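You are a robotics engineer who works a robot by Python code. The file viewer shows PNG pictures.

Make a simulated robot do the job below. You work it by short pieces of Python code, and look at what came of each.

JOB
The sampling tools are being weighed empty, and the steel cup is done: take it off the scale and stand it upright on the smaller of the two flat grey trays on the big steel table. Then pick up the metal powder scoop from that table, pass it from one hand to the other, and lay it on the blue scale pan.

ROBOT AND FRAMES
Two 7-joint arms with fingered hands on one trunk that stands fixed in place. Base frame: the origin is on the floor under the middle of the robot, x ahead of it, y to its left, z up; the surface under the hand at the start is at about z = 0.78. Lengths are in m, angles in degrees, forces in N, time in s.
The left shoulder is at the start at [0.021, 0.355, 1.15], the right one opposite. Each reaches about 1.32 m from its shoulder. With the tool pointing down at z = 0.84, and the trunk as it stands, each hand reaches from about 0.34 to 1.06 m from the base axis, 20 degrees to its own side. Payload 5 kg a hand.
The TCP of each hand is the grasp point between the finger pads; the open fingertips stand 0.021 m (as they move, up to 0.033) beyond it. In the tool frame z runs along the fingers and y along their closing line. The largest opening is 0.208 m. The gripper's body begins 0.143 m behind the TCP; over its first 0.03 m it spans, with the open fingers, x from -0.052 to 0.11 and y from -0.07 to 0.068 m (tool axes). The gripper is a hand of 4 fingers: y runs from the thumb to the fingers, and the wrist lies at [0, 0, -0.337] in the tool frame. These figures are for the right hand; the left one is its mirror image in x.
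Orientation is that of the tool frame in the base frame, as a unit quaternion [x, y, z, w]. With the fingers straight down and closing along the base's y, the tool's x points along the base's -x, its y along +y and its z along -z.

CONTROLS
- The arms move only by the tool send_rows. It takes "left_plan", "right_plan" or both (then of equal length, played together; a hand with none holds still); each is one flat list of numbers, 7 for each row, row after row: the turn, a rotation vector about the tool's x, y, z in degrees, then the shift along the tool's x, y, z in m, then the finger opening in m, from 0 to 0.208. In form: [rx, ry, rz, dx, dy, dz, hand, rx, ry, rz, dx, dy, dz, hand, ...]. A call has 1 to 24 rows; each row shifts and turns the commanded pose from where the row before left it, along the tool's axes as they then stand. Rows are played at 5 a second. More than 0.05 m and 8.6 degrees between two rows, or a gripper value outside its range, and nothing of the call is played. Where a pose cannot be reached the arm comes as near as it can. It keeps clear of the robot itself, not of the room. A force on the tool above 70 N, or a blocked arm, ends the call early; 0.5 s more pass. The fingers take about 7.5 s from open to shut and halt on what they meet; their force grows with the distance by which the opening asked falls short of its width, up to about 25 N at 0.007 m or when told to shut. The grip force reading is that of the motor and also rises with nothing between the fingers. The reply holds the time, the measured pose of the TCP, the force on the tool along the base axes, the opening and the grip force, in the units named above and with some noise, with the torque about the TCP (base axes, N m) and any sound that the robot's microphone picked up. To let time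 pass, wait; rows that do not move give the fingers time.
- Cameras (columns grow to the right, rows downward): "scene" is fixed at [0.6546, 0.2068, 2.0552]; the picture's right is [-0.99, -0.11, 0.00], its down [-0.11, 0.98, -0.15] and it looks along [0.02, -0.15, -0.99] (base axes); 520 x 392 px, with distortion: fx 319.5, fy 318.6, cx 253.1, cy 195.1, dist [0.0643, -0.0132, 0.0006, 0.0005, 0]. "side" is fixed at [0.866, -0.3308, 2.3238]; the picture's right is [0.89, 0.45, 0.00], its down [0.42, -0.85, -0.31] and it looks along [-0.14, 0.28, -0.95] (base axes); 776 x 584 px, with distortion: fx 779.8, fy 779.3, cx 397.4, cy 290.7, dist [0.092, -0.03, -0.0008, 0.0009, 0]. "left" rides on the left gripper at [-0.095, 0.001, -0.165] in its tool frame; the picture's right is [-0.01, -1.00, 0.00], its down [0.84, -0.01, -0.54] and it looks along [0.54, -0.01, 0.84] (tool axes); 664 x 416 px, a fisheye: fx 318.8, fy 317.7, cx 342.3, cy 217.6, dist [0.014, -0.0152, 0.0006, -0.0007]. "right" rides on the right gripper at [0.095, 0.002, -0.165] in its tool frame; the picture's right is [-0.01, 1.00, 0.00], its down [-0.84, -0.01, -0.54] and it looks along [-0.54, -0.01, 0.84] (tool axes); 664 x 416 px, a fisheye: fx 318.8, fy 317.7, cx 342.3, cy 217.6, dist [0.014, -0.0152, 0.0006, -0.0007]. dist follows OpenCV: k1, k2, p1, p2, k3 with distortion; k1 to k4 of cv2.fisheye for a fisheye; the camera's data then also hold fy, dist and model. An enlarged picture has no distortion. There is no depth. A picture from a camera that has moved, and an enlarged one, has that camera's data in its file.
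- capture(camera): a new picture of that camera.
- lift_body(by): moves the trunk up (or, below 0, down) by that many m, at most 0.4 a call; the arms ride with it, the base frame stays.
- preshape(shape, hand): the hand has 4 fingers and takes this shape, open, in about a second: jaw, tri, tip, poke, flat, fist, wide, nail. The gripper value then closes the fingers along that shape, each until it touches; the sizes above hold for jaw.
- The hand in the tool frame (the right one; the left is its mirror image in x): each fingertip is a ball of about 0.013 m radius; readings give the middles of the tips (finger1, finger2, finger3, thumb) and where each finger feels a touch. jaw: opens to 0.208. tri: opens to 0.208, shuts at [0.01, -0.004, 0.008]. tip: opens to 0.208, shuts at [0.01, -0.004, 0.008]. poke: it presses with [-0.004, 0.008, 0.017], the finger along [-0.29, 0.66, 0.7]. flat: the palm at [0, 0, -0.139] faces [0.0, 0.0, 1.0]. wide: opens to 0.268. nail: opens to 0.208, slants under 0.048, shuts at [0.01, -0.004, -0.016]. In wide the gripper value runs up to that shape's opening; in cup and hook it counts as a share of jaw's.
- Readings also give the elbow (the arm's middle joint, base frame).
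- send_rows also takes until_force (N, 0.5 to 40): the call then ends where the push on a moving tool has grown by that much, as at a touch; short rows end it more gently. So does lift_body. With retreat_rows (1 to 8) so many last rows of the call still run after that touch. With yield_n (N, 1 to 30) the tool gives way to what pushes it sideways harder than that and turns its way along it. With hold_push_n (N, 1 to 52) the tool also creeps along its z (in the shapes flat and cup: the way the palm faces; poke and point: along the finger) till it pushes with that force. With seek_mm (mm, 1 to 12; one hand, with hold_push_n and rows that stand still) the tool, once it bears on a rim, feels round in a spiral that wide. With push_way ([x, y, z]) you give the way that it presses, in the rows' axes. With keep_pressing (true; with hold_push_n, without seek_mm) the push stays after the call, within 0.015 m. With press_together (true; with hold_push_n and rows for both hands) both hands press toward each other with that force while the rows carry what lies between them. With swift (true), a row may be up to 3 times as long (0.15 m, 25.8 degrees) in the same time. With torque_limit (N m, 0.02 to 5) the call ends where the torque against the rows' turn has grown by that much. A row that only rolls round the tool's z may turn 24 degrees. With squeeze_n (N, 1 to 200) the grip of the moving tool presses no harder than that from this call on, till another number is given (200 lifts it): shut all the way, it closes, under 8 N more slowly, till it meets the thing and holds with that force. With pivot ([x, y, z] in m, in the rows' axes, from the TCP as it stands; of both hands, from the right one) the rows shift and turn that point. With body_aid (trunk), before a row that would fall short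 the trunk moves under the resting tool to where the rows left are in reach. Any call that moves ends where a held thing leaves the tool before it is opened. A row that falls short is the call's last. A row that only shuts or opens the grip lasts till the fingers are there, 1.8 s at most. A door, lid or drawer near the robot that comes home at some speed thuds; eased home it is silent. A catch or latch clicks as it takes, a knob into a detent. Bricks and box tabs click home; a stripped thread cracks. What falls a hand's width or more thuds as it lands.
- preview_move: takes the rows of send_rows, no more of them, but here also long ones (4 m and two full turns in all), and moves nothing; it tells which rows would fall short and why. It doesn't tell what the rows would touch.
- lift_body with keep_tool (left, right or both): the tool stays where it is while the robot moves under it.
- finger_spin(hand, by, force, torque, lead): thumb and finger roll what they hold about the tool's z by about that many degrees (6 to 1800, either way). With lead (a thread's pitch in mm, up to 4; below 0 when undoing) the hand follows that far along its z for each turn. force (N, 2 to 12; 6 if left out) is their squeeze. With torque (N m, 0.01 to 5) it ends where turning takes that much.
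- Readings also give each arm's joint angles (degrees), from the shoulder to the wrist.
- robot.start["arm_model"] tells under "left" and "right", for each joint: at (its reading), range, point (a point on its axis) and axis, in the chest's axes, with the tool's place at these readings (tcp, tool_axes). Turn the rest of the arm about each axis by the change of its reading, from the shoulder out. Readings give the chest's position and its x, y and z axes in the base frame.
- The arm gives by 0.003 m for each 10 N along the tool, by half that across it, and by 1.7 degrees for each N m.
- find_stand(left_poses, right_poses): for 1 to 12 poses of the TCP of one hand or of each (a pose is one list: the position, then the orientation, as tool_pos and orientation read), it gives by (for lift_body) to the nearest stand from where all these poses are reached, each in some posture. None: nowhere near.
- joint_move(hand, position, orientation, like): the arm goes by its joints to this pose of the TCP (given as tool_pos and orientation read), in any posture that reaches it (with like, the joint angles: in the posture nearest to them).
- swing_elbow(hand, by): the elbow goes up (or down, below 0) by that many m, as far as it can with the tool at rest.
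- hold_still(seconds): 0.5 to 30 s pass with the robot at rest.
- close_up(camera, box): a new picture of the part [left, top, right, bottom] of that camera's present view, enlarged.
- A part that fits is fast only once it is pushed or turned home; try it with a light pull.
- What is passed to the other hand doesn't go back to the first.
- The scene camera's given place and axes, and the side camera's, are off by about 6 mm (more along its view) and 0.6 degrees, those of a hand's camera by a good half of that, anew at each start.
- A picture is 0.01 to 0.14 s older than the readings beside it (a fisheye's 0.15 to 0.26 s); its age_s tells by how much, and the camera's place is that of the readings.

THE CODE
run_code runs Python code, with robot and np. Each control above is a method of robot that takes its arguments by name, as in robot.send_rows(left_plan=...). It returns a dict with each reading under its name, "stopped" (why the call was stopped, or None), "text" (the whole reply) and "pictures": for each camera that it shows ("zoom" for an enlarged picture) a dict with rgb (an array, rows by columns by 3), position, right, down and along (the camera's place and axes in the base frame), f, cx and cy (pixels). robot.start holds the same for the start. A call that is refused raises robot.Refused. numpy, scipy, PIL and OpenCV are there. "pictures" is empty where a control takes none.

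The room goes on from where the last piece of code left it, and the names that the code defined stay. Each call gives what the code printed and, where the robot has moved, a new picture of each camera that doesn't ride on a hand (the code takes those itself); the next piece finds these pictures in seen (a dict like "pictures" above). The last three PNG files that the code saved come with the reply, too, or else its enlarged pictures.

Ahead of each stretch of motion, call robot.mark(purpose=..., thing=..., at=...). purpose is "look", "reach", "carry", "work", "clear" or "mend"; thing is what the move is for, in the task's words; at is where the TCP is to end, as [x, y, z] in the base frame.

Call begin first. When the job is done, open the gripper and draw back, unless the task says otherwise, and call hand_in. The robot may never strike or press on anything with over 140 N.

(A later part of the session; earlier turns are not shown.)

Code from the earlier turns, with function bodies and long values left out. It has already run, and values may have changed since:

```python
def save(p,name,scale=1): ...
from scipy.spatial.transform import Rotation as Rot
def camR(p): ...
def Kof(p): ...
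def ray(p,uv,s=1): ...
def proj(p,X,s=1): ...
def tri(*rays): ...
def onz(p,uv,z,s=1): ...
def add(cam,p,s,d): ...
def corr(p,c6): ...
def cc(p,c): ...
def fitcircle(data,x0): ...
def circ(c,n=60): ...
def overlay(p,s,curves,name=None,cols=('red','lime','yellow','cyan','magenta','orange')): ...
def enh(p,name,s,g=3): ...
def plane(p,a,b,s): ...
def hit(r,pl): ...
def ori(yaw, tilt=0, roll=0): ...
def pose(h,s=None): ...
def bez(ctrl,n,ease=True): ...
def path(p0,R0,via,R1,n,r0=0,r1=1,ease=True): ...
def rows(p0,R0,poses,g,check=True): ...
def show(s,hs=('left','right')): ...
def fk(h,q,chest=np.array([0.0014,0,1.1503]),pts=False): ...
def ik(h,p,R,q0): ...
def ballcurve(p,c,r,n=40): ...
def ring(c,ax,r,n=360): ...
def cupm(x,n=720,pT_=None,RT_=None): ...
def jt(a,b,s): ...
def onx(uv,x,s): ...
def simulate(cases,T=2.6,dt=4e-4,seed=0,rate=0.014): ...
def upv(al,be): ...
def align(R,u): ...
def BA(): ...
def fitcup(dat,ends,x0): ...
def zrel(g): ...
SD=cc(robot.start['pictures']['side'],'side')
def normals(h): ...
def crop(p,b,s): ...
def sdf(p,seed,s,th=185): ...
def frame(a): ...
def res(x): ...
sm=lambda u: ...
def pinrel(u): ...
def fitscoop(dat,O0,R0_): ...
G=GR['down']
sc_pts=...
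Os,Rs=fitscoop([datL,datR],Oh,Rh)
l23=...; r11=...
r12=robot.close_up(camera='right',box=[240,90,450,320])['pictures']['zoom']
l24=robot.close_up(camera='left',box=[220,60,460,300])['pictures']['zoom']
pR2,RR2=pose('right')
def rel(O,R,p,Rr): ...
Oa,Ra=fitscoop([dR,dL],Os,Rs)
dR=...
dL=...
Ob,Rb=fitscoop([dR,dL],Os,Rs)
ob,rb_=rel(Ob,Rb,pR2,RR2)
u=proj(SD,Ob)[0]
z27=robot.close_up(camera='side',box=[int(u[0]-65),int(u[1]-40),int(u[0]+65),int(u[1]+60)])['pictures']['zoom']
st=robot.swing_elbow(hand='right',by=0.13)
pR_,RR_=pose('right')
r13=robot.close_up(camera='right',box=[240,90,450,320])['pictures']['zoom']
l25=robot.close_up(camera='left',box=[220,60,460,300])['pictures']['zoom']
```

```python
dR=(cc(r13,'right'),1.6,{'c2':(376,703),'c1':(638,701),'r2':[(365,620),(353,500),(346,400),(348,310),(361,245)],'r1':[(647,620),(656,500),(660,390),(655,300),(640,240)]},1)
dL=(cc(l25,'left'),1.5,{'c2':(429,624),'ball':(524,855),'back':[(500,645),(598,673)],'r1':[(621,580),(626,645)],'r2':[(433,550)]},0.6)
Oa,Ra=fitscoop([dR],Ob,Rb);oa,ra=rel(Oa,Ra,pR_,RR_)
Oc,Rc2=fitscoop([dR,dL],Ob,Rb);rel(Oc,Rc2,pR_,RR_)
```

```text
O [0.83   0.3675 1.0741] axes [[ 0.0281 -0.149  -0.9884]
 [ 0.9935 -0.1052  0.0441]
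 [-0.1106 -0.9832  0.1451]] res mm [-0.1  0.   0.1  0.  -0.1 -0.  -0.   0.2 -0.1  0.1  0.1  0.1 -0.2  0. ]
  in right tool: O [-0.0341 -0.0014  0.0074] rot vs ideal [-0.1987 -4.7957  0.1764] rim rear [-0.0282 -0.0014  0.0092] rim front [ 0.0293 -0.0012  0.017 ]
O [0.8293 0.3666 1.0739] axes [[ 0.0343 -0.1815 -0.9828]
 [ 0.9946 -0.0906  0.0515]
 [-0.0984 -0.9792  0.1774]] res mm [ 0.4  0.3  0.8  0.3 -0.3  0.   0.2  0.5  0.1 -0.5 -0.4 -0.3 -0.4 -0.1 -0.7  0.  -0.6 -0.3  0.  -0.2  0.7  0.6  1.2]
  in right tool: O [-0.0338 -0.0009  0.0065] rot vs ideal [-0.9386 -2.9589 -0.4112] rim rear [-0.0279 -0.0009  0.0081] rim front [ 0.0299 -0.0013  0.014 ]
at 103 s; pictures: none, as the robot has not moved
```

```python
R1=RR_*Rot.from_euler('y',-8,degrees=True);p1=pR_+RR_.apply([0.0008,-0.0008,0.0065])
ps=path(pR_,RR_,[p1],R1,5);ps.append(ps[-1])
rp=rows(pR_,RR_,ps,0.064);pv=robot.preview_move(right_plan=rp)['text'];print(pv)
if 'every row' in pv:
    st=robot.send_rows(right_plan=rp); show(st)
    pR_,RR_=pose('right')
    r14=robot.close_up(camera='right',box=[240,90,450,320])['pictures']['zoom'];save(r14,'o1.png',1.6)
    l26=robot.close_up(camera='left',box=[220,60,460,300])['pictures']['zoom'];save(l26,'o2.png',1.5)
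    rel(Oa,Ra,pR_,RR_)
```

```text
every row is in reach
right fingertips at the last pose, as now bent (base frame): [[0.788, 0.37, 1.008], [0.786, 0.375, 1.066], [0.875, 0.365, 1.071], [0.876, 0.36, 1.012]]
t 106.5 stopped None
left {'tool_pos': [0.8381, 0.3486, 1.1084], 'orientation': [0.626, 0.778, -0.033, 0.037], 'force': [-0.5, 0.7, -1.3], 'moment': [-0.04, 0.0, 0.0], 'grip_width': 0.016, 'finger_force': 10.0, 'shape': 'jaw', 'fingertips': [[-0.0286, 0.0082, 0.004], [0.0289, 0.0184, 0.008], [0.0284, -0.0191, 0.0082], [-0.029, -0.014, 0.0047]], 'touch': [None, [0.0329, 0.0101, 0.0072], [0.0333, -0.0088, 0.006], None], 'joint angles': [107.4, 33.2, -85.0, 65.9, -78.1, 105.0, -131.7], 'elbow': [0.4453, 0.6041, 1.2864]}
right {'tool_pos': [0.8307, 0.3596, 1.0408], 'orientation': [-0.506, 0.538, 0.436, 0.514], 'force': [-0.5, 0.5, -0.4], 'moment': [-0.02, 0.03, -0.02], 'grip_width': 0.0629, 'finger_force': 0.1, 'shape': 'jaw', 'fingertips': [[0.0296, 0.0442, 0.0085], [-0.0293, 0.0453, 0.0082], [-0.0291, -0.045, 0.0088], [0.0294, -0.0437, 0.0097]], 'joint angles': [77.2, 4.5, -77.6, 65.5, 141.8, -26.6, -161.4], 'elbow': [0.5201, -0.3579, 1.0417]}
chest position [0.0003, 0.0005, 1.1498]
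  in right tool: O [-0.0339 -0.0001  0.0047] rot vs ideal [-0.1822  3.1057  0.3799] rim rear [-0.0278 -0.0001  0.0057] rim front [0.0303 0.0003 0.0054]
at 107 s; pictures: scene, side, o1.png, o2.png
```

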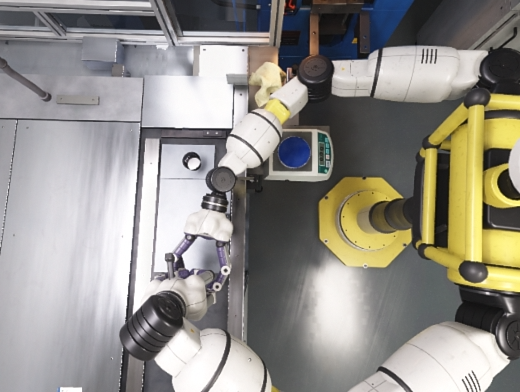

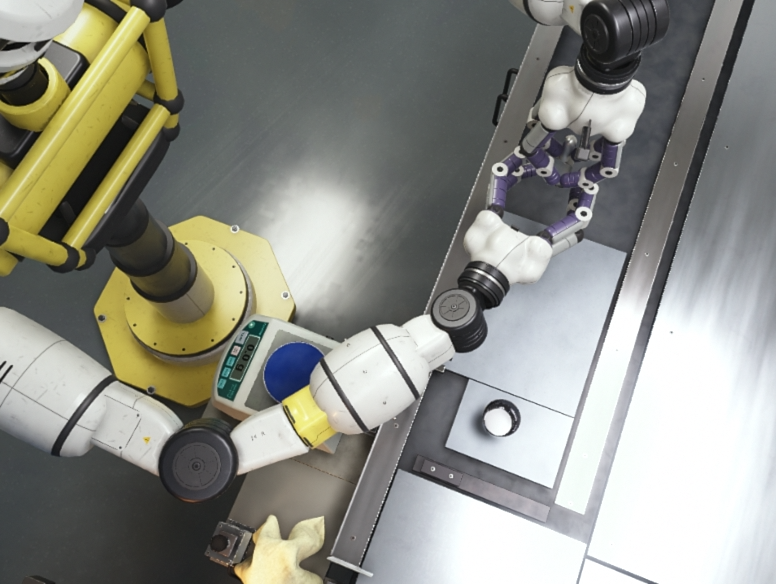

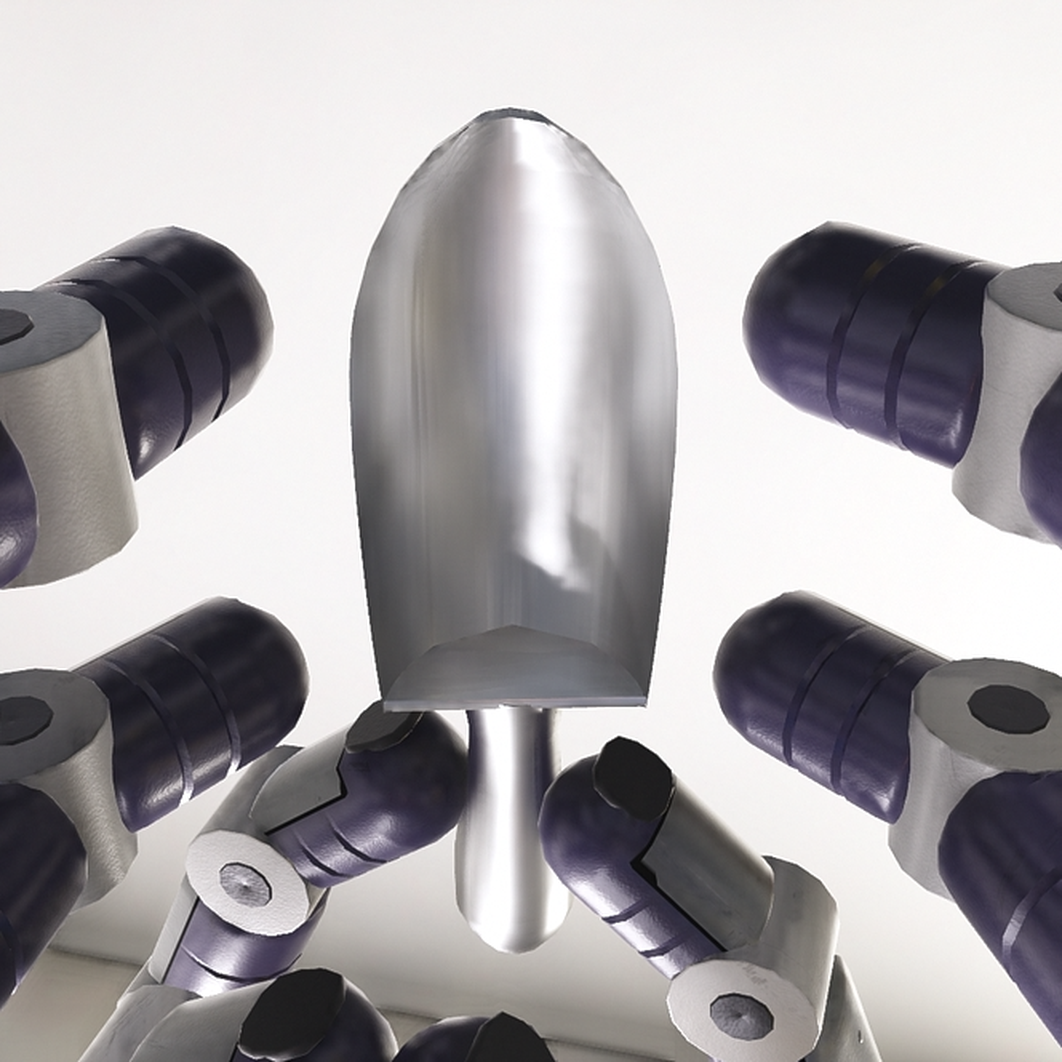

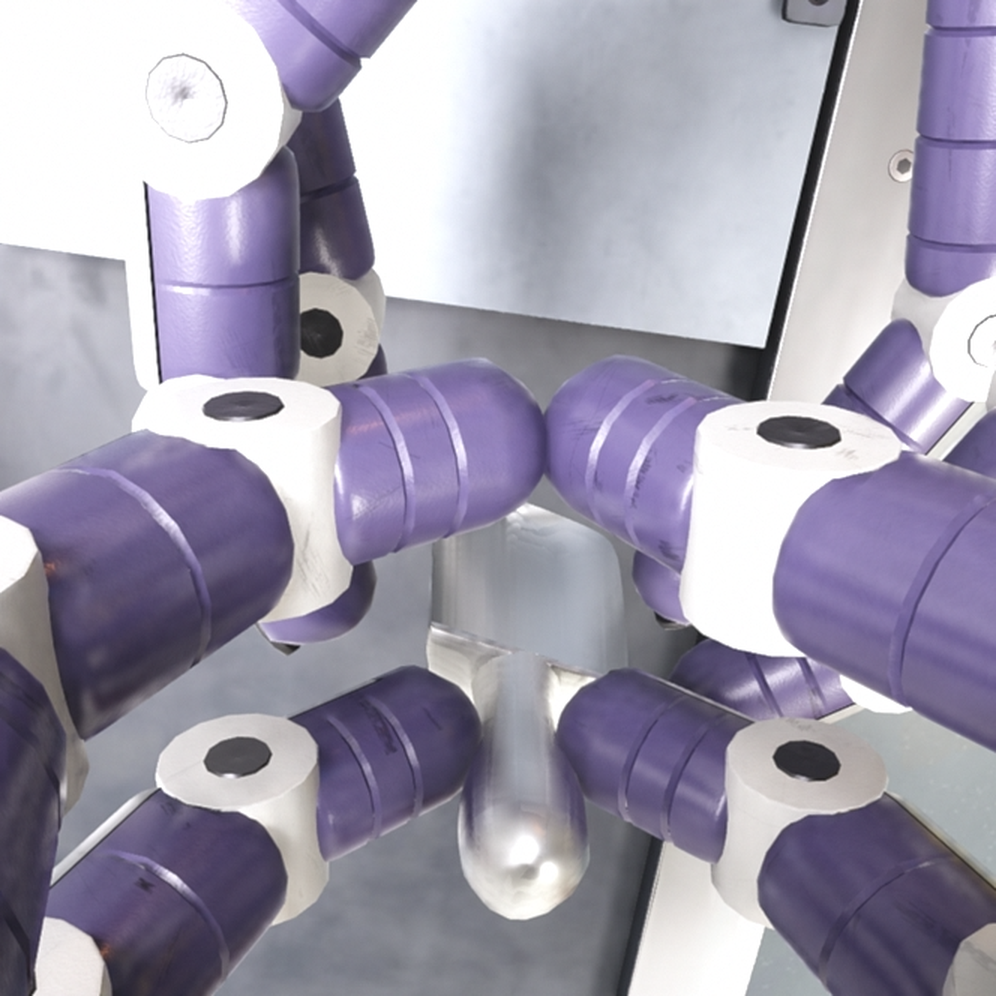

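```python
st=robot.send_rows(right_plan=[0,0,0,0,0,0,0.036]*2,squeeze_n=12); show(st); normals('left')
def rn():
    for t,c in zip(st['right_fingertips'],st.get('right_touch') or [None]*4): print(None if c is None else np.subtract(c,t))
rn()
r15=robot.close_up(camera='right',box=[240,90,450,320])['pictures']['zoom'];save(r15,'o1.png',1.6)
l27=robot.close_up(camera='left',box=[220,60,460,300])['pictures']['zoom'];save(l27,'o2.png',1.5)
```

```text
t 110.6 stopped None
left {'tool_pos': [0.8382, 0.3485, 1.1084], 'orientation': [0.626, 0.778, -0.033, 0.037], 'force': [0.9, -0.8, -1.3], 'mean force': [0.25, -0.24, -1.14], 'moment': [-0.07, -0.01, 0.01], 'grip_width': 0.016, 'finger_force': 9.8, 'shape': 'jaw', 'fingertips': [[-0.0286, 0.0082, 0.004], [0.0289, 0.0184, 0.008], [0.0284, -0.0191, 0.0082], [-0.029, -0.014, 0.0047]], 'touch': [None, [0.0329, 0.0095, 0.0069], [0.0326, -0.0095, 0.006], None], 'joint angles': [107.4, 33.2, -85.0, 65.9, -78.1, 105.0, -131.7], 'elbow': [0.4453, 0.6041, 1.2864]}
right {'tool_pos': [0.8308, 0.3596, 1.0406], 'orientation': [-0.506, 0.538, 0.436, 0.515], 'force': [-0.2, 0.6, -0.1], 'mean force': [-0.18, 0.27, 0.03], 'moment': [-0.04, -0.04, 0.0], 'grip_width': 0.0406, 'finger_force': 12.1, 'shape': 'jaw', 'fingertips': [[0.0293, 0.032, 0.0078], [-0.0292, 0.0321, 0.0077], [-0.029, -0.0315, 0.0082], [0.0301, -0.0313, 0.0076]], 'touch': [[0.029, 0.0223, 0.0068], [-0.0289, 0.0214, 0.0063], [-0.029, -0.0211, 0.0077], [0.0303, -0.0203, 0.0059]], 'joint angles': [77.2, 4.5, -77.6, 65.5, 141.8, -26.5, -161.4], 'elbow': [0.5201, -0.3579, 1.0417]}
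chest position [0.0002, 0.0005, 1.1497]
None
(array([0.0329, 0.0095, 0.0069]), 'from tip, base axes', array([-0.0096,  0.0021,  0.0007]))
(array([ 0.0326, -0.0095,  0.006 ]), 'from tip, base axes', array([0.0084, 0.0063, 0.0017]))
None
[-0.0003 -0.0097 -0.001 ]
[ 0.0003 -0.0107 -0.0014]
[ 0.      0.0104 -0.0005]
[ 0.0002  0.011  -0.0017]
at 112 s; pictures: scene, side, o1.png, o2.png
```

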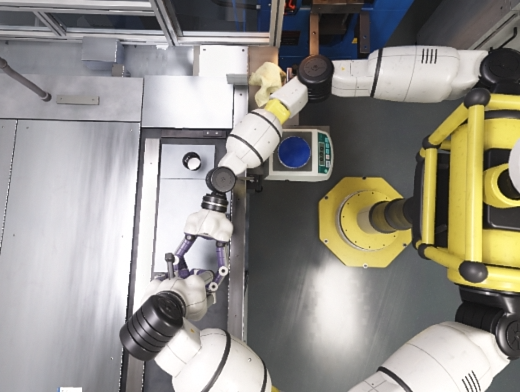

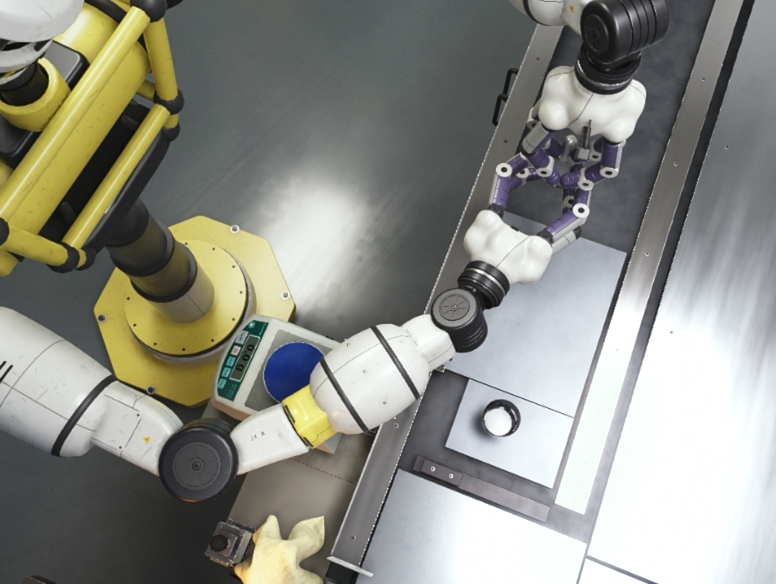

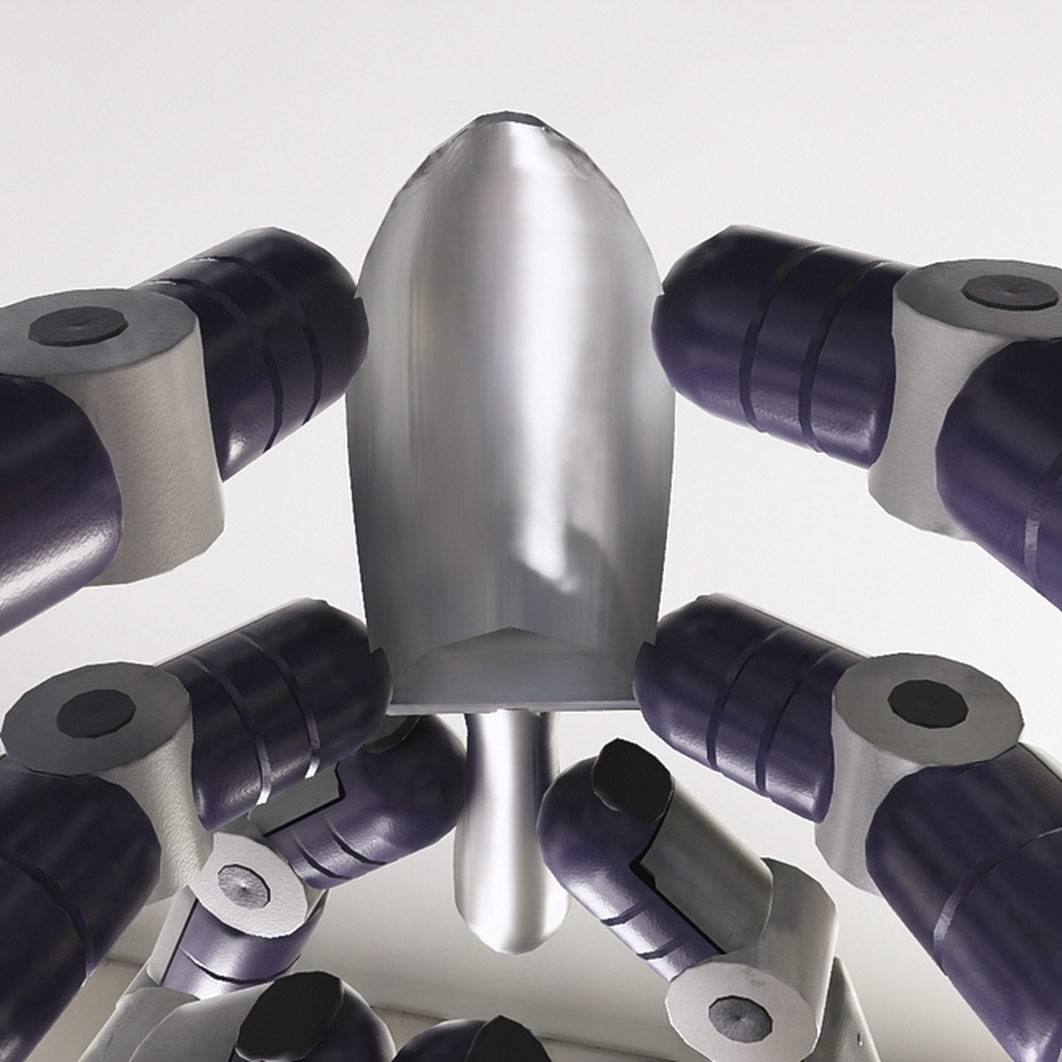

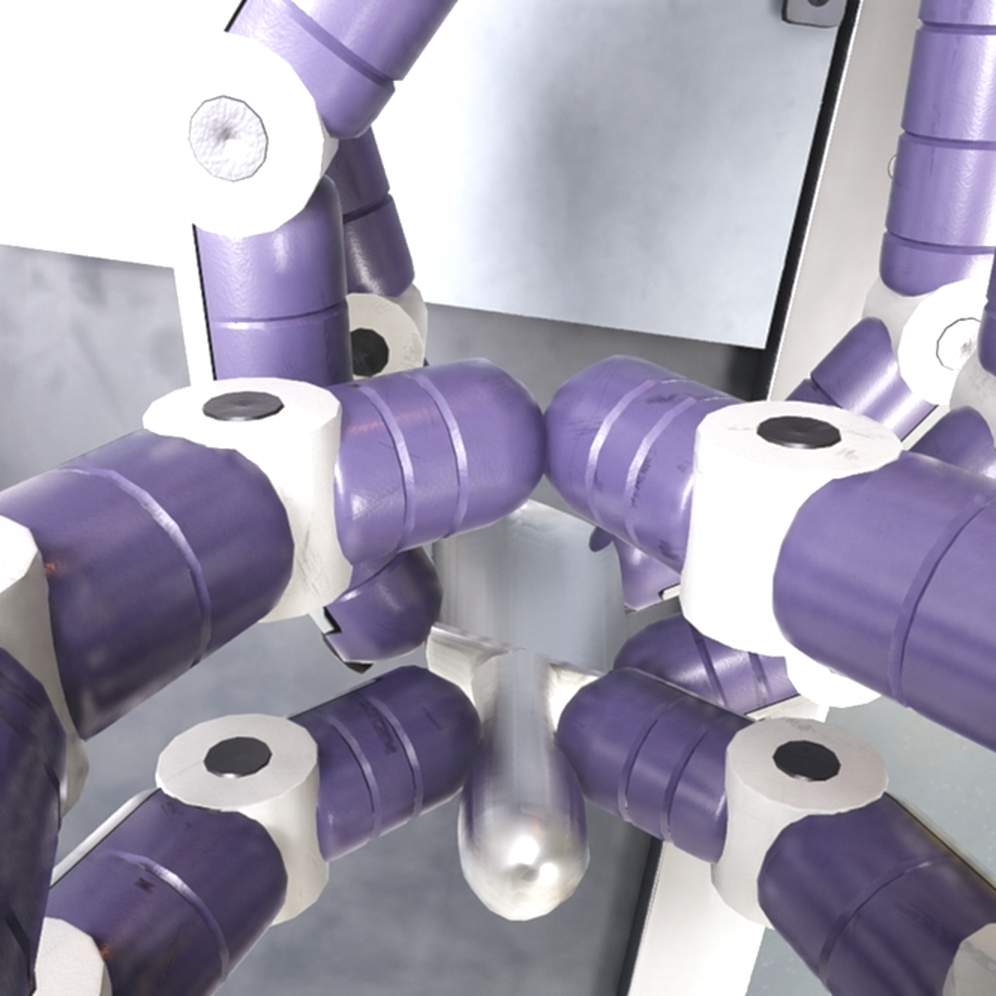

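```python
p0,R0=pose('left');back=R0.apply([1,0,0]);back[2]=0
pe=p0+back*0.15+[0,0,0.055]
robot.mark(purpose='clear',thing='metal powder scoop',at=[float(v) for v in pe])
ps=[(p0,R0)]+path(p0,R0,[p0+[0,0,0.045],p0+back*0.05+[0,0,0.055],pe],R0*Rot.from_euler('y',-8,degrees=True),13,r0=0.3)
st=robot.send_rows(left_plan=rows(p0,R0,ps,[0.042]+list(np.linspace(0.048,0.11,13)))); show(st); rn()
r16=robot.close_up(camera='right',box=[240,90,450,320])['pictures']['zoom'];save(r16,'o1.png',1.6)
l28=robot.capture(camera='left')['pictures']['left'];save(l28,'o2.png',1.5)
```

```text
t 115.7 stopped None
left {'tool_pos': [0.8059, 0.493, 1.1645], 'orientation': [0.625, 0.772, -0.077, 0.09], 'force': [0.5, -0.7, 0.5], 'moment': [0.08, 0.0, -0.02], 'grip_width': 0.1096, 'finger_force': 0.1, 'shape': 'jaw', 'fingertips': [[-0.0296, 0.0669, 0.0078], [0.0285, 0.0678, 0.0093], [0.029, -0.0662, 0.0085], [-0.029, -0.0683, 0.0083]], 'joint angles': [112.2, 45.1, -86.2, 64.3, -71.9, 106.5, -142.8], 'elbow': [0.378, 0.691, 1.3]}
right {'tool_pos': [0.831, 0.3593, 1.0403], 'orientation': [-0.507, 0.538, 0.436, 0.514], 'force': [0.1, -0.4, 0.7], 'moment': [-0.02, 0.0, -0.01], 'grip_width': 0.0406, 'finger_force': 11.9, 'shape': 'jaw', 'fingertips': [[0.0293, 0.032, 0.0078], [-0.0292, 0.0321, 0.0077], [-0.029, -0.0315, 0.0082], [0.0301, -0.0313, 0.0076]], 'touch': [[0.0283, 0.0223, 0.007], [-0.0286, 0.0209, 0.0069], [-0.0289, -0.0211, 0.0085], [0.0306, -0.0208, 0.0058]], 'joint angles': [77.2, 4.5, -77.5, 65.5, 141.7, -26.6, -161.3], 'elbow': [0.5178, -0.3588, 1.0394]}
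chest position [0.0007, -0.0003, 1.1494]
[-0.001  -0.0097 -0.0008]
[ 0.0006 -0.0112 -0.0008]
[0.0001 0.0104 0.0003]
[ 0.0005  0.0105 -0.0018]
at 116 s; pictures: scene, side, o1.png, o2.png
```

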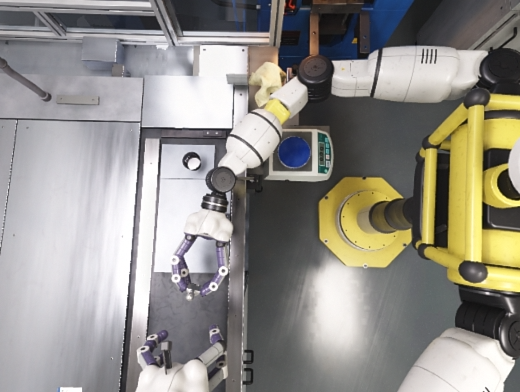

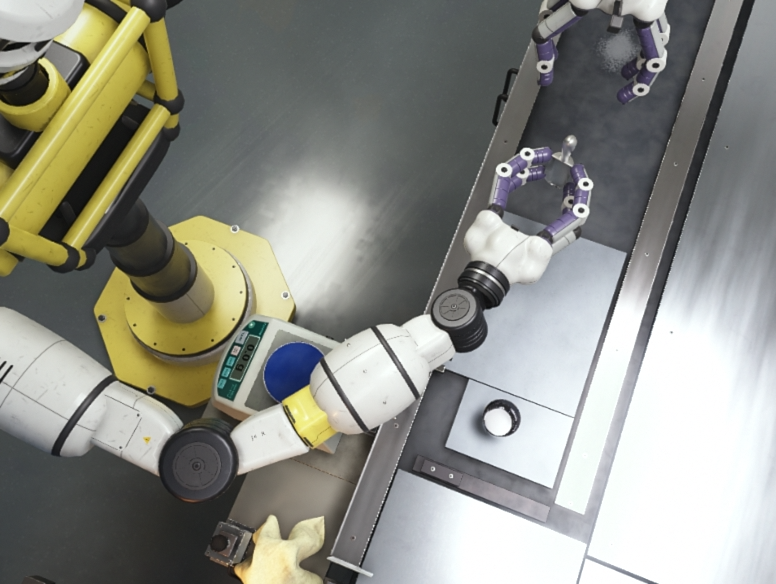

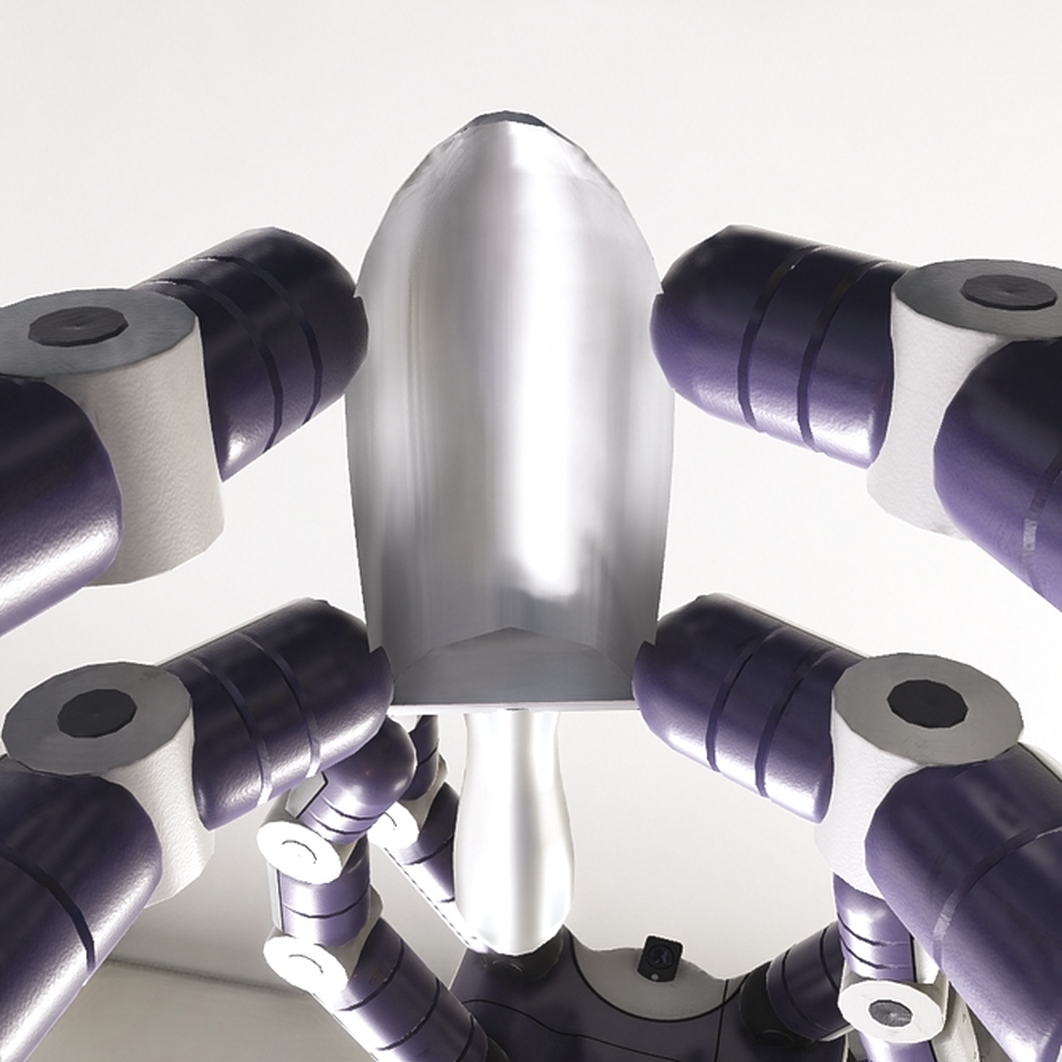

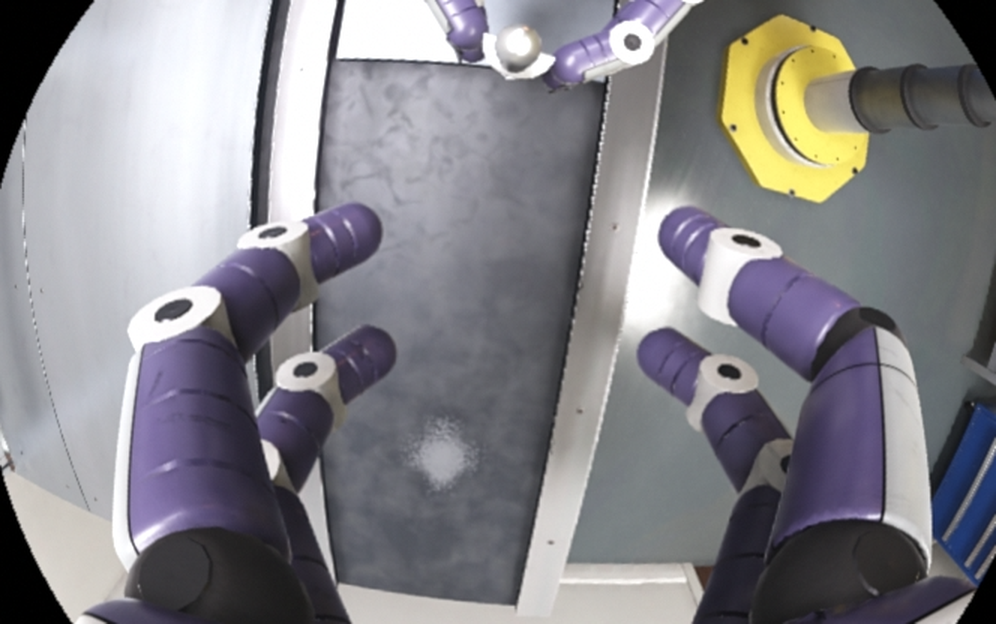

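```python
p0,R0=pose('right')
Rpl=ori(82,1.0); tx=Rpl.apply([1,0,0])
fin=np.r_[np.array([0.552,-0.1508])+tx[:2]*0.016,0.902]
ps=path(p0,R0,[np.array([0.82,0.10,1.03]),np.array([0.80,-0.12,1.0]),np.array([0.64,-0.15,1.0]),fin+[0,0,0.09],fin+[0,0,0.016]],Rpl,24,r1=0.58)
rp=rows(p0,R0,ps,0.036)
q=np.array(st['right_joint angles'])
for p,R in ps[1::2]:
    q,a,b=ik('right',p,R,q);J=fk('right',q,pts=True)[2];print(p,'elbow',J[3],'wrist',J[5],'cam',p+R.apply([0.12,0,-0.16]))
print(robot.preview_move(right_plan=rp)['text'])
```

```text
[0.8297 0.3303 1.039 ] elbow [ 0.5281 -0.3893  1.0932] wrist [0.7915 0.002  1.1054] cam [0.8146 0.1504 0.953 ]
[0.8273 0.2858 1.0367] elbow [ 0.528  -0.4202  1.1659] wrist [ 0.789  -0.0273  1.1557] cam [0.8091 0.0946 0.981 ]
[0.8229 0.229  1.0332] elbow [ 0.517  -0.439   1.2423] wrist [ 0.7867 -0.0528  1.2147] cam [0.8018 0.0307 1.0183]
[0.815  0.1631 1.0285] elbow [ 0.4996 -0.442   1.3084] wrist [ 0.7839 -0.0671  1.2728] cam [ 0.7921 -0.0327  1.0618]
[0.8011 0.092  1.0225] elbow [ 0.4811 -0.4305  1.3605] wrist [ 0.7786 -0.0666  1.3191] cam [ 0.7784 -0.0882  1.1063]
[0.778  0.0202 1.0157] elbow [ 0.4638 -0.4094  1.4002] wrist [ 0.7672 -0.0523  1.3448] cam [ 0.7577 -0.1304  1.1458]
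[ 0.7426 -0.0464  1.0083] elbow [ 0.4461 -0.4103  1.4291] wrist [ 0.7417 -0.0522  1.3453] cam [ 0.7255 -0.1679  1.1661]
[ 0.6947 -0.1002  1.    ] elbow [ 0.4195 -0.4736  1.448 ] wrist [ 0.6938 -0.106   1.3371] cam [ 0.6776 -0.2218  1.1579]
[ 0.6403 -0.1367  0.9897] elbow [ 0.3915 -0.5207  1.4615] wrist [ 0.6394 -0.1425  1.3268] cam [ 0.6232 -0.2583  1.1476]
[ 0.5896 -0.157   0.9735] elbow [ 0.3702 -0.5498  1.4691] wrist [ 0.5888 -0.1628  1.3106] cam [ 0.5725 -0.2786  1.1314]
[ 0.5566 -0.1653  0.9458] elbow [ 0.3645 -0.5606  1.4685] wrist [ 0.5557 -0.1711  1.2829] cam [ 0.5395 -0.2869  1.1037]
[ 0.5498 -0.1666  0.918 ] elbow [ 0.3723 -0.5582  1.4615] wrist [ 0.5489 -0.1725  1.2551] cam [ 0.5327 -0.2882  1.0759]
every row is in reach
right fingertips at the last pose, as now bent (base frame): [[0.511, -0.19, 0.91], [0.519, -0.132, 0.911], [0.583, -0.141, 0.911], [0.573, -0.2, 0.91]]
at 116 s; pictures: scene, side
```

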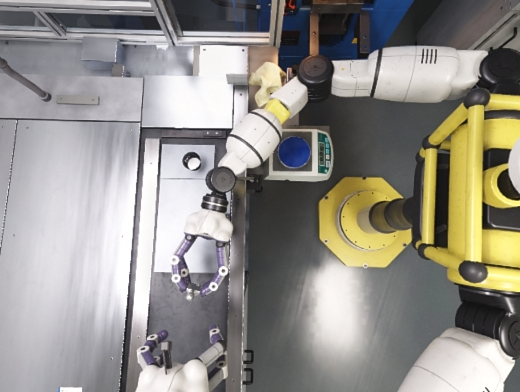

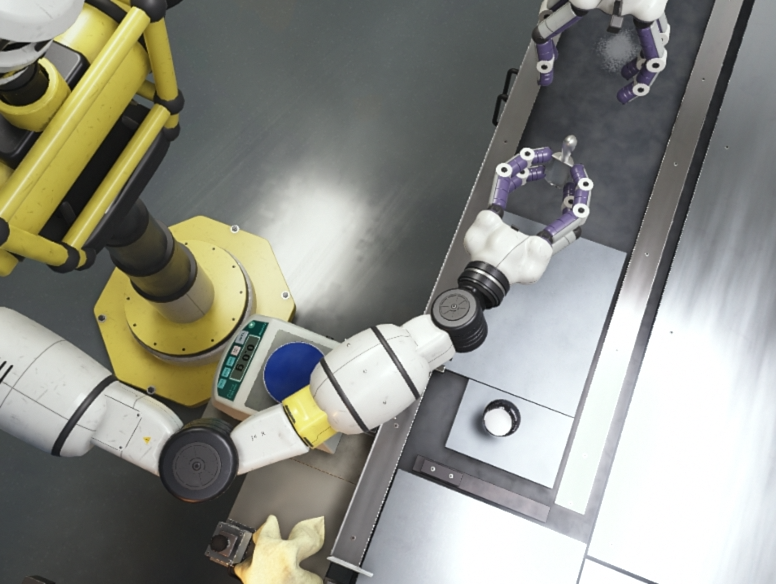

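```python
robot.mark(purpose='carry',thing='metal powder scoop',at=[float(v) for v in fin])
st=robot.send_rows(right_plan=rp); show(st,['right']); rn()
pR_,RR_=pose('right')
r17=robot.close_up(camera='right',box=[200,60,490,350])['pictures']['zoom']
overlay(cc(r17,'right'),1.6,[circ([0.552,-0.1508,0.879,0.0615]),sc_pts(pR_+RR_.apply([-0.034,0,0.0047]),RR_*Rot.from_euler('y',3.1,degrees=True)*G)],'o1.png')
```

```text
t 121.0 stopped None
right {'tool_pos': [0.5462, -0.166, 0.9181], 'orientation': [-0.655, 0.756, 0.008, 0.005], 'force': [-0.1, -0.5, 1.3], 'moment': [-0.04, 0.02, -0.01], 'grip_width': 0.0408, 'finger_force': 12.7, 'shape': 'jaw', 'fingertips': [[0.0293, 0.032, 0.0078], [-0.0292, 0.0321, 0.0077], [-0.029, -0.0315, 0.0082], [0.0301, -0.0313, 0.0076]], 'touch': [[0.0289, 0.0216, 0.0074], [-0.0288, 0.0211, 0.0072], [-0.0285, -0.0211, 0.0073], [0.0294, -0.0213, 0.0052]], 'joint angles': [126.6, 31.3, -119.1, 118.3, 115.0, -68.8, -97.5], 'elbow': [0.397, -0.5934, 1.4043]}
chest position [0.0005, -0.0001, 1.1499]
[-0.0004 -0.0104 -0.0004]
[ 0.0004 -0.011  -0.0005]
[ 0.0005  0.0104 -0.0009]
[-0.0007  0.01   -0.0024]
at 121 s; pictures: scene, side, o1.png
```

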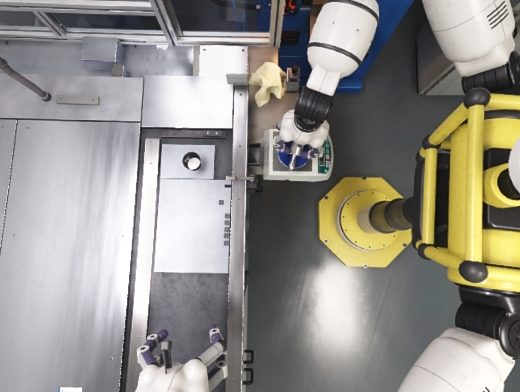

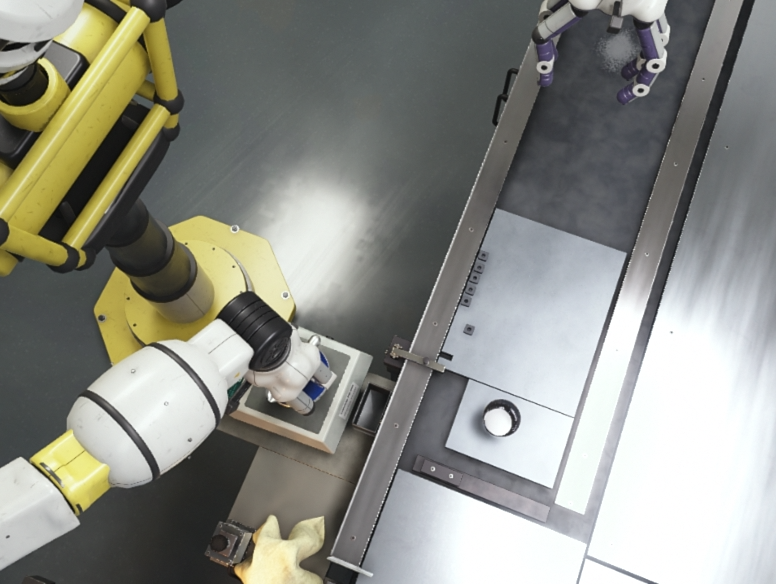

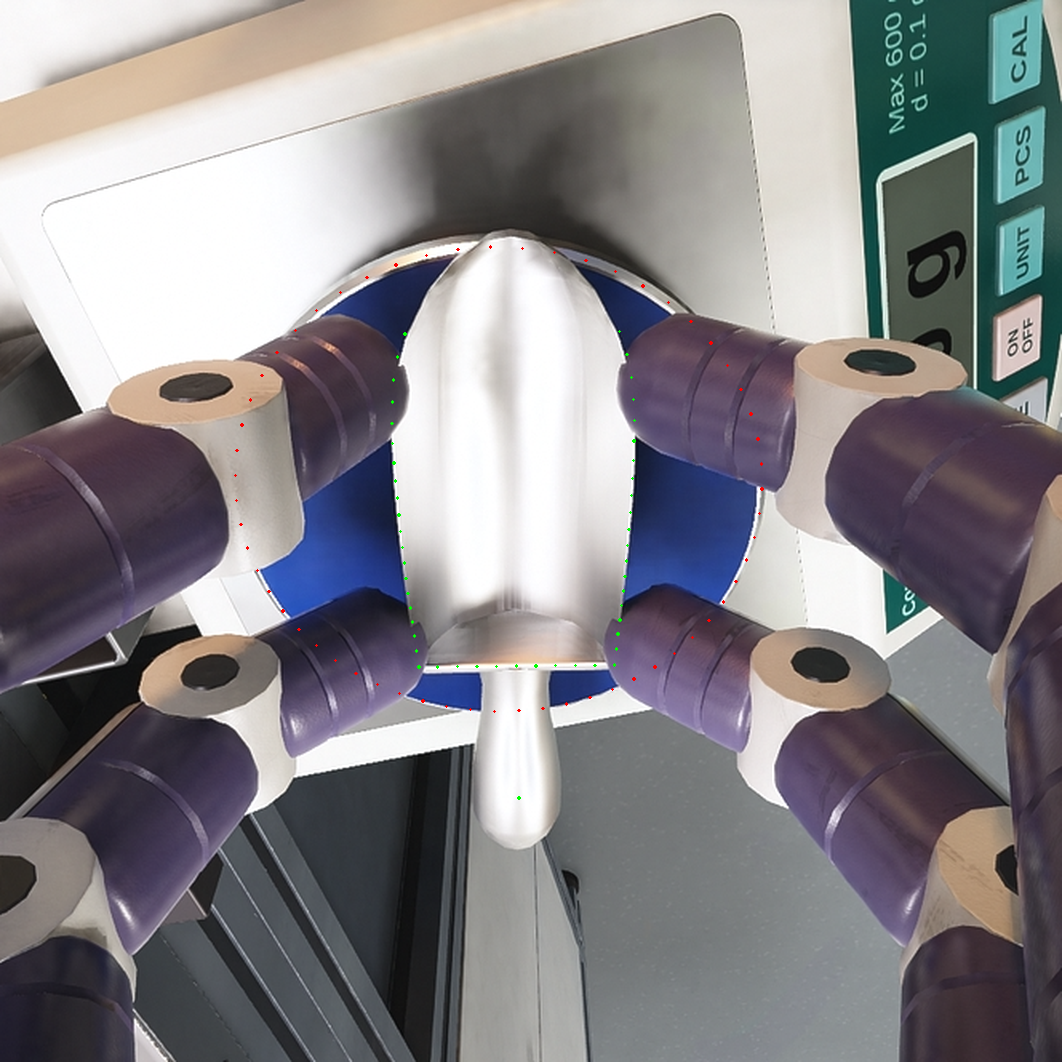

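```python
p0,R0=pose('right')
zs=[0.914,0.910,0.907,0.905,0.9035,0.9023,0.9012,0.9002,0.8993]
ps=[(np.r_[p0[:2]+(fin[:2]-p0[:2])*min(1,(i+1)/3),z],R0) for i,z in enumerate(zs)]
st=robot.send_rows(right_plan=rows(p0,R0,ps,0.036),until_force=1.5); show(st,['right']); rn()
r18=robot.close_up(camera='right',box=[200,60,490,350])['pictures']['zoom'];save(r18,'o1.png',1.5)
z28=robot.close_up(camera='scene',box=[260,120,340,182])['pictures']['zoom'];save(z28,'o2.png',1.7)
```

```text
t 122.8 stopped stopped in row 7 (right hand): the force on the tool changed by as much as was asked; the commanded pose now lies on the row's line, as far along as the tool got
right {'tool_pos': [0.5492, -0.1667, 0.9035], 'orientation': [-0.655, 0.756, 0.009, 0.006], 'force': [0.0, 0.8, 1.0], 'moment': [0.02, 0.03, 0.02], 'grip_width': 0.0406, 'finger_force': 11.9, 'shape': 'jaw', 'fingertips': [[0.0293, 0.032, 0.0078], [-0.0291, 0.0309, 0.0069], [-0.029, -0.0315, 0.0082], [0.0301, -0.0313, 0.0076]], 'touch': [[0.0288, 0.0226, 0.0069], [-0.0285, 0.0207, 0.0068], [-0.0286, -0.0215, 0.007], [0.0312, -0.0214, 0.0057]], 'joint angles': [125.8, 31.1, -120.0, 118.2, 113.9, -67.6, -97.6], 'elbow': [0.4004, -0.59, 1.3969]}
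chest position [0.0006, 0.0, 1.1504]
stopped in row 7 (right hand) the force on the tool changed by as much as was asked; the commanded pose now lies on the row's line, as far along as the tool got
[-0.0005 -0.0094 -0.0009]
[ 0.0006 -0.0102 -0.0001]
[ 0.0004  0.01   -0.0012]
[ 0.0011  0.0099 -0.0019]
at 123 s; pictures: scene, side, o1.png, o2.png
```

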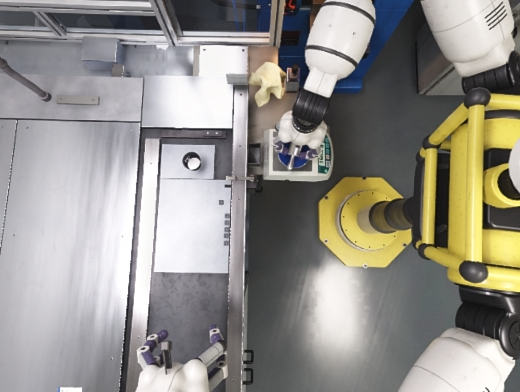

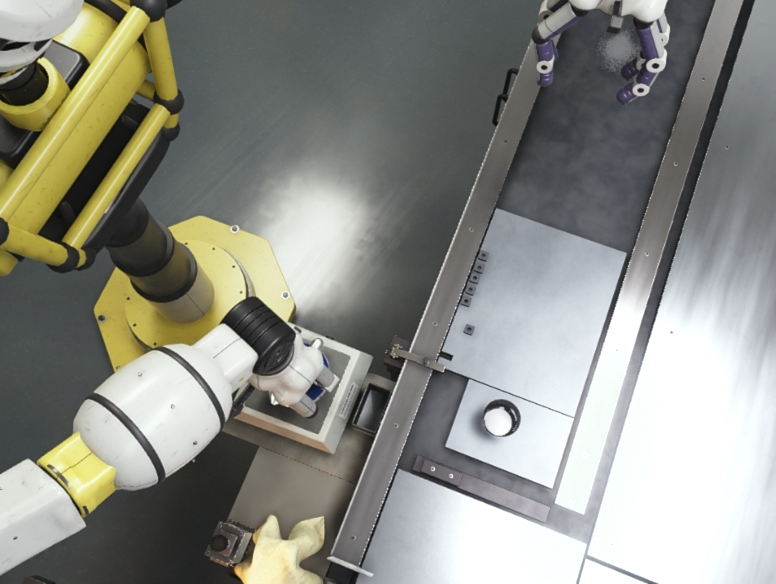

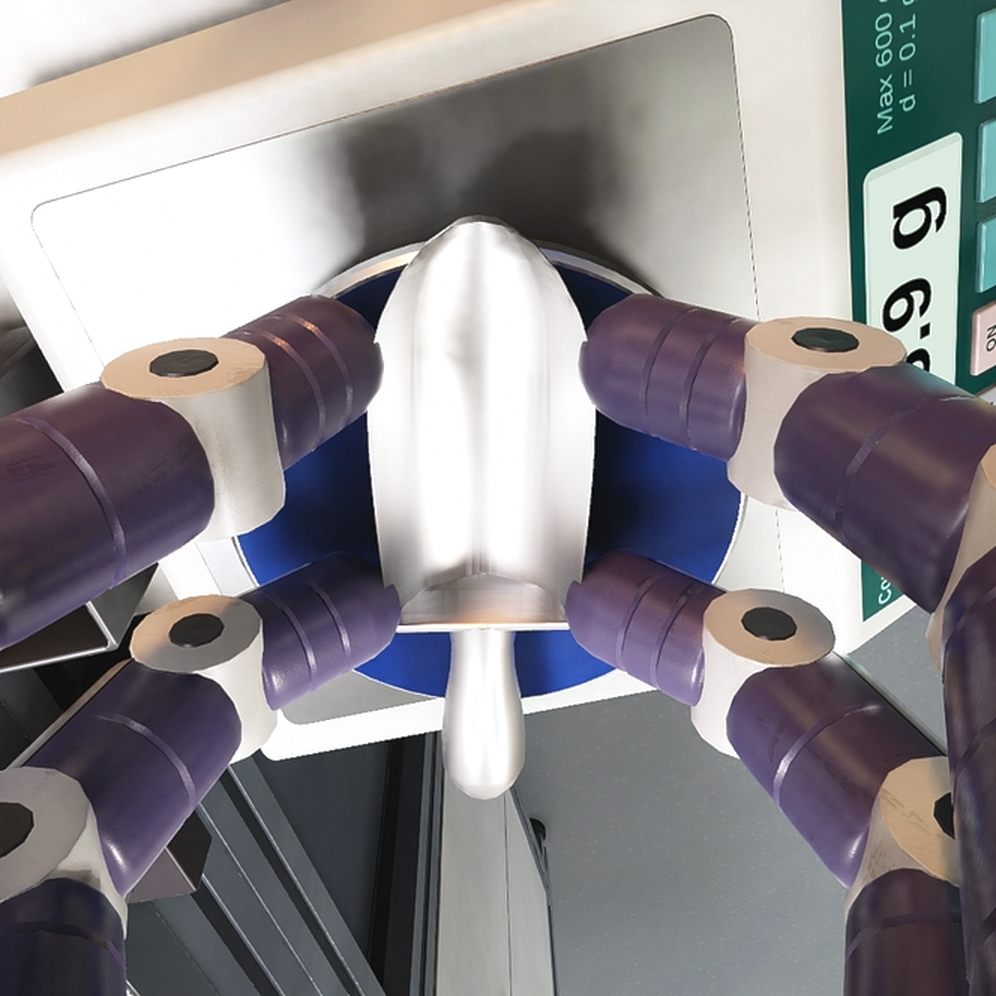

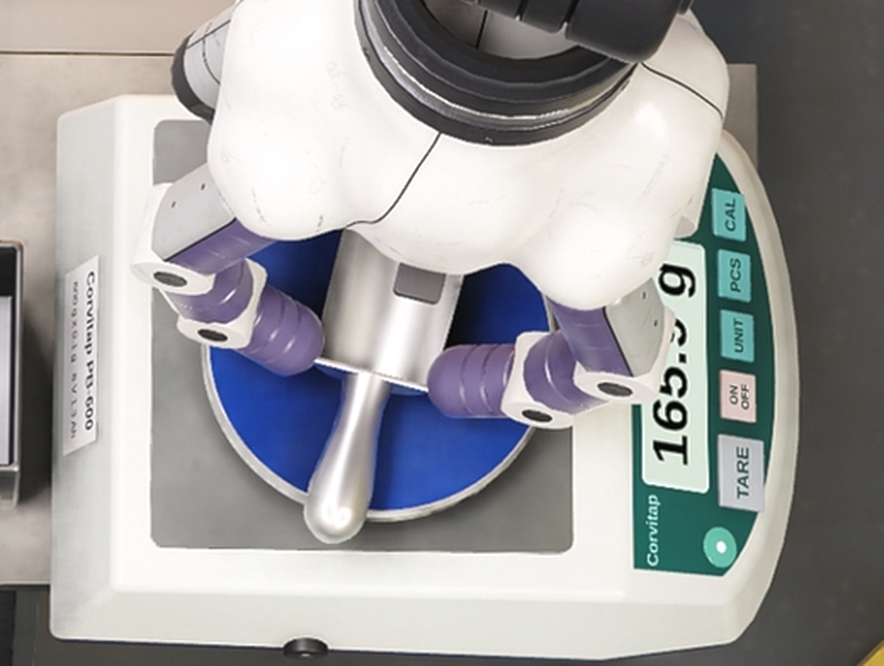

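```python
p0,R0=pose('right');pe=np.array([0.55,-0.29,1.07])
robot.mark(purpose='clear',thing='metal powder scoop',at=list(pe))
gs=[0.046,0.052,0.058,0.064,0.07,0.076]
ps=[(p0+[0,0,0.0005*i],R0) for i in range(6)]
p1=ps[-1][0];ps+=path(p1,R0,[p1+[0,0,0.09],p1+[0,0,0.15],pe],R0,13);gs+=list(np.linspace(0.081,0.14,13))
st=robot.send_rows(right_plan=rows(p0,R0,ps,gs)); show(st)
z29=robot.close_up(camera='scene',box=[260,120,340,182])['pictures']['zoom'];save(z29,'o1.png',1.7)
save(robot.capture(camera='right')['pictures']['right'],'o2.png',1.7)
z30=robot.close_up(camera='side',box=[430,360,600,500])['pictures']['zoom'];save(z30,'o3.png')
```

```text
t 128.5 stopped None
left {'tool_pos': [0.806, 0.4932, 1.1642], 'orientation': [0.624, 0.772, -0.076, 0.091], 'force': [1.3, -0.3, -0.1], 'moment': [0.01, 0.02, 0.03], 'grip_width': 0.1096, 'finger_force': 0.0, 'shape': 'jaw', 'fingertips': [[-0.0296, 0.0669, 0.0078], [0.0285, 0.0678, 0.0093], [0.029, -0.0662, 0.0085], [-0.029, -0.0683, 0.0083]], 'joint angles': [112.0, 45.2, -86.1, 64.5, -72.0, 106.3, -142.8], 'elbow': [0.376, 0.6936, 1.2963]}
right {'tool_pos': [0.5508, -0.2887, 1.0715], 'orientation': [-0.655, 0.755, 0.009, 0.007], 'force': [-0.4, 0.0, 0.5], 'moment': [0.0, 0.0, 0.01], 'grip_width': 0.1359, 'finger_force': 0.1, 'shape': 'jaw', 'fingertips': [[0.029, 0.0828, 0.0092], [-0.0293, 0.0833, 0.008], [-0.0289, -0.0816, 0.0077], [0.0294, -0.0832, 0.0081]], 'joint angles': [136.4, 45.2, -115.3, 114.6, 122.9, -85.6, -110.8], 'elbow': [0.2963, -0.6934, 1.4161]}
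chest position [0.0007, 0.0, 1.1507]
at 129 s; pictures: scene, side, o1.png, o2.png, o3.png
```

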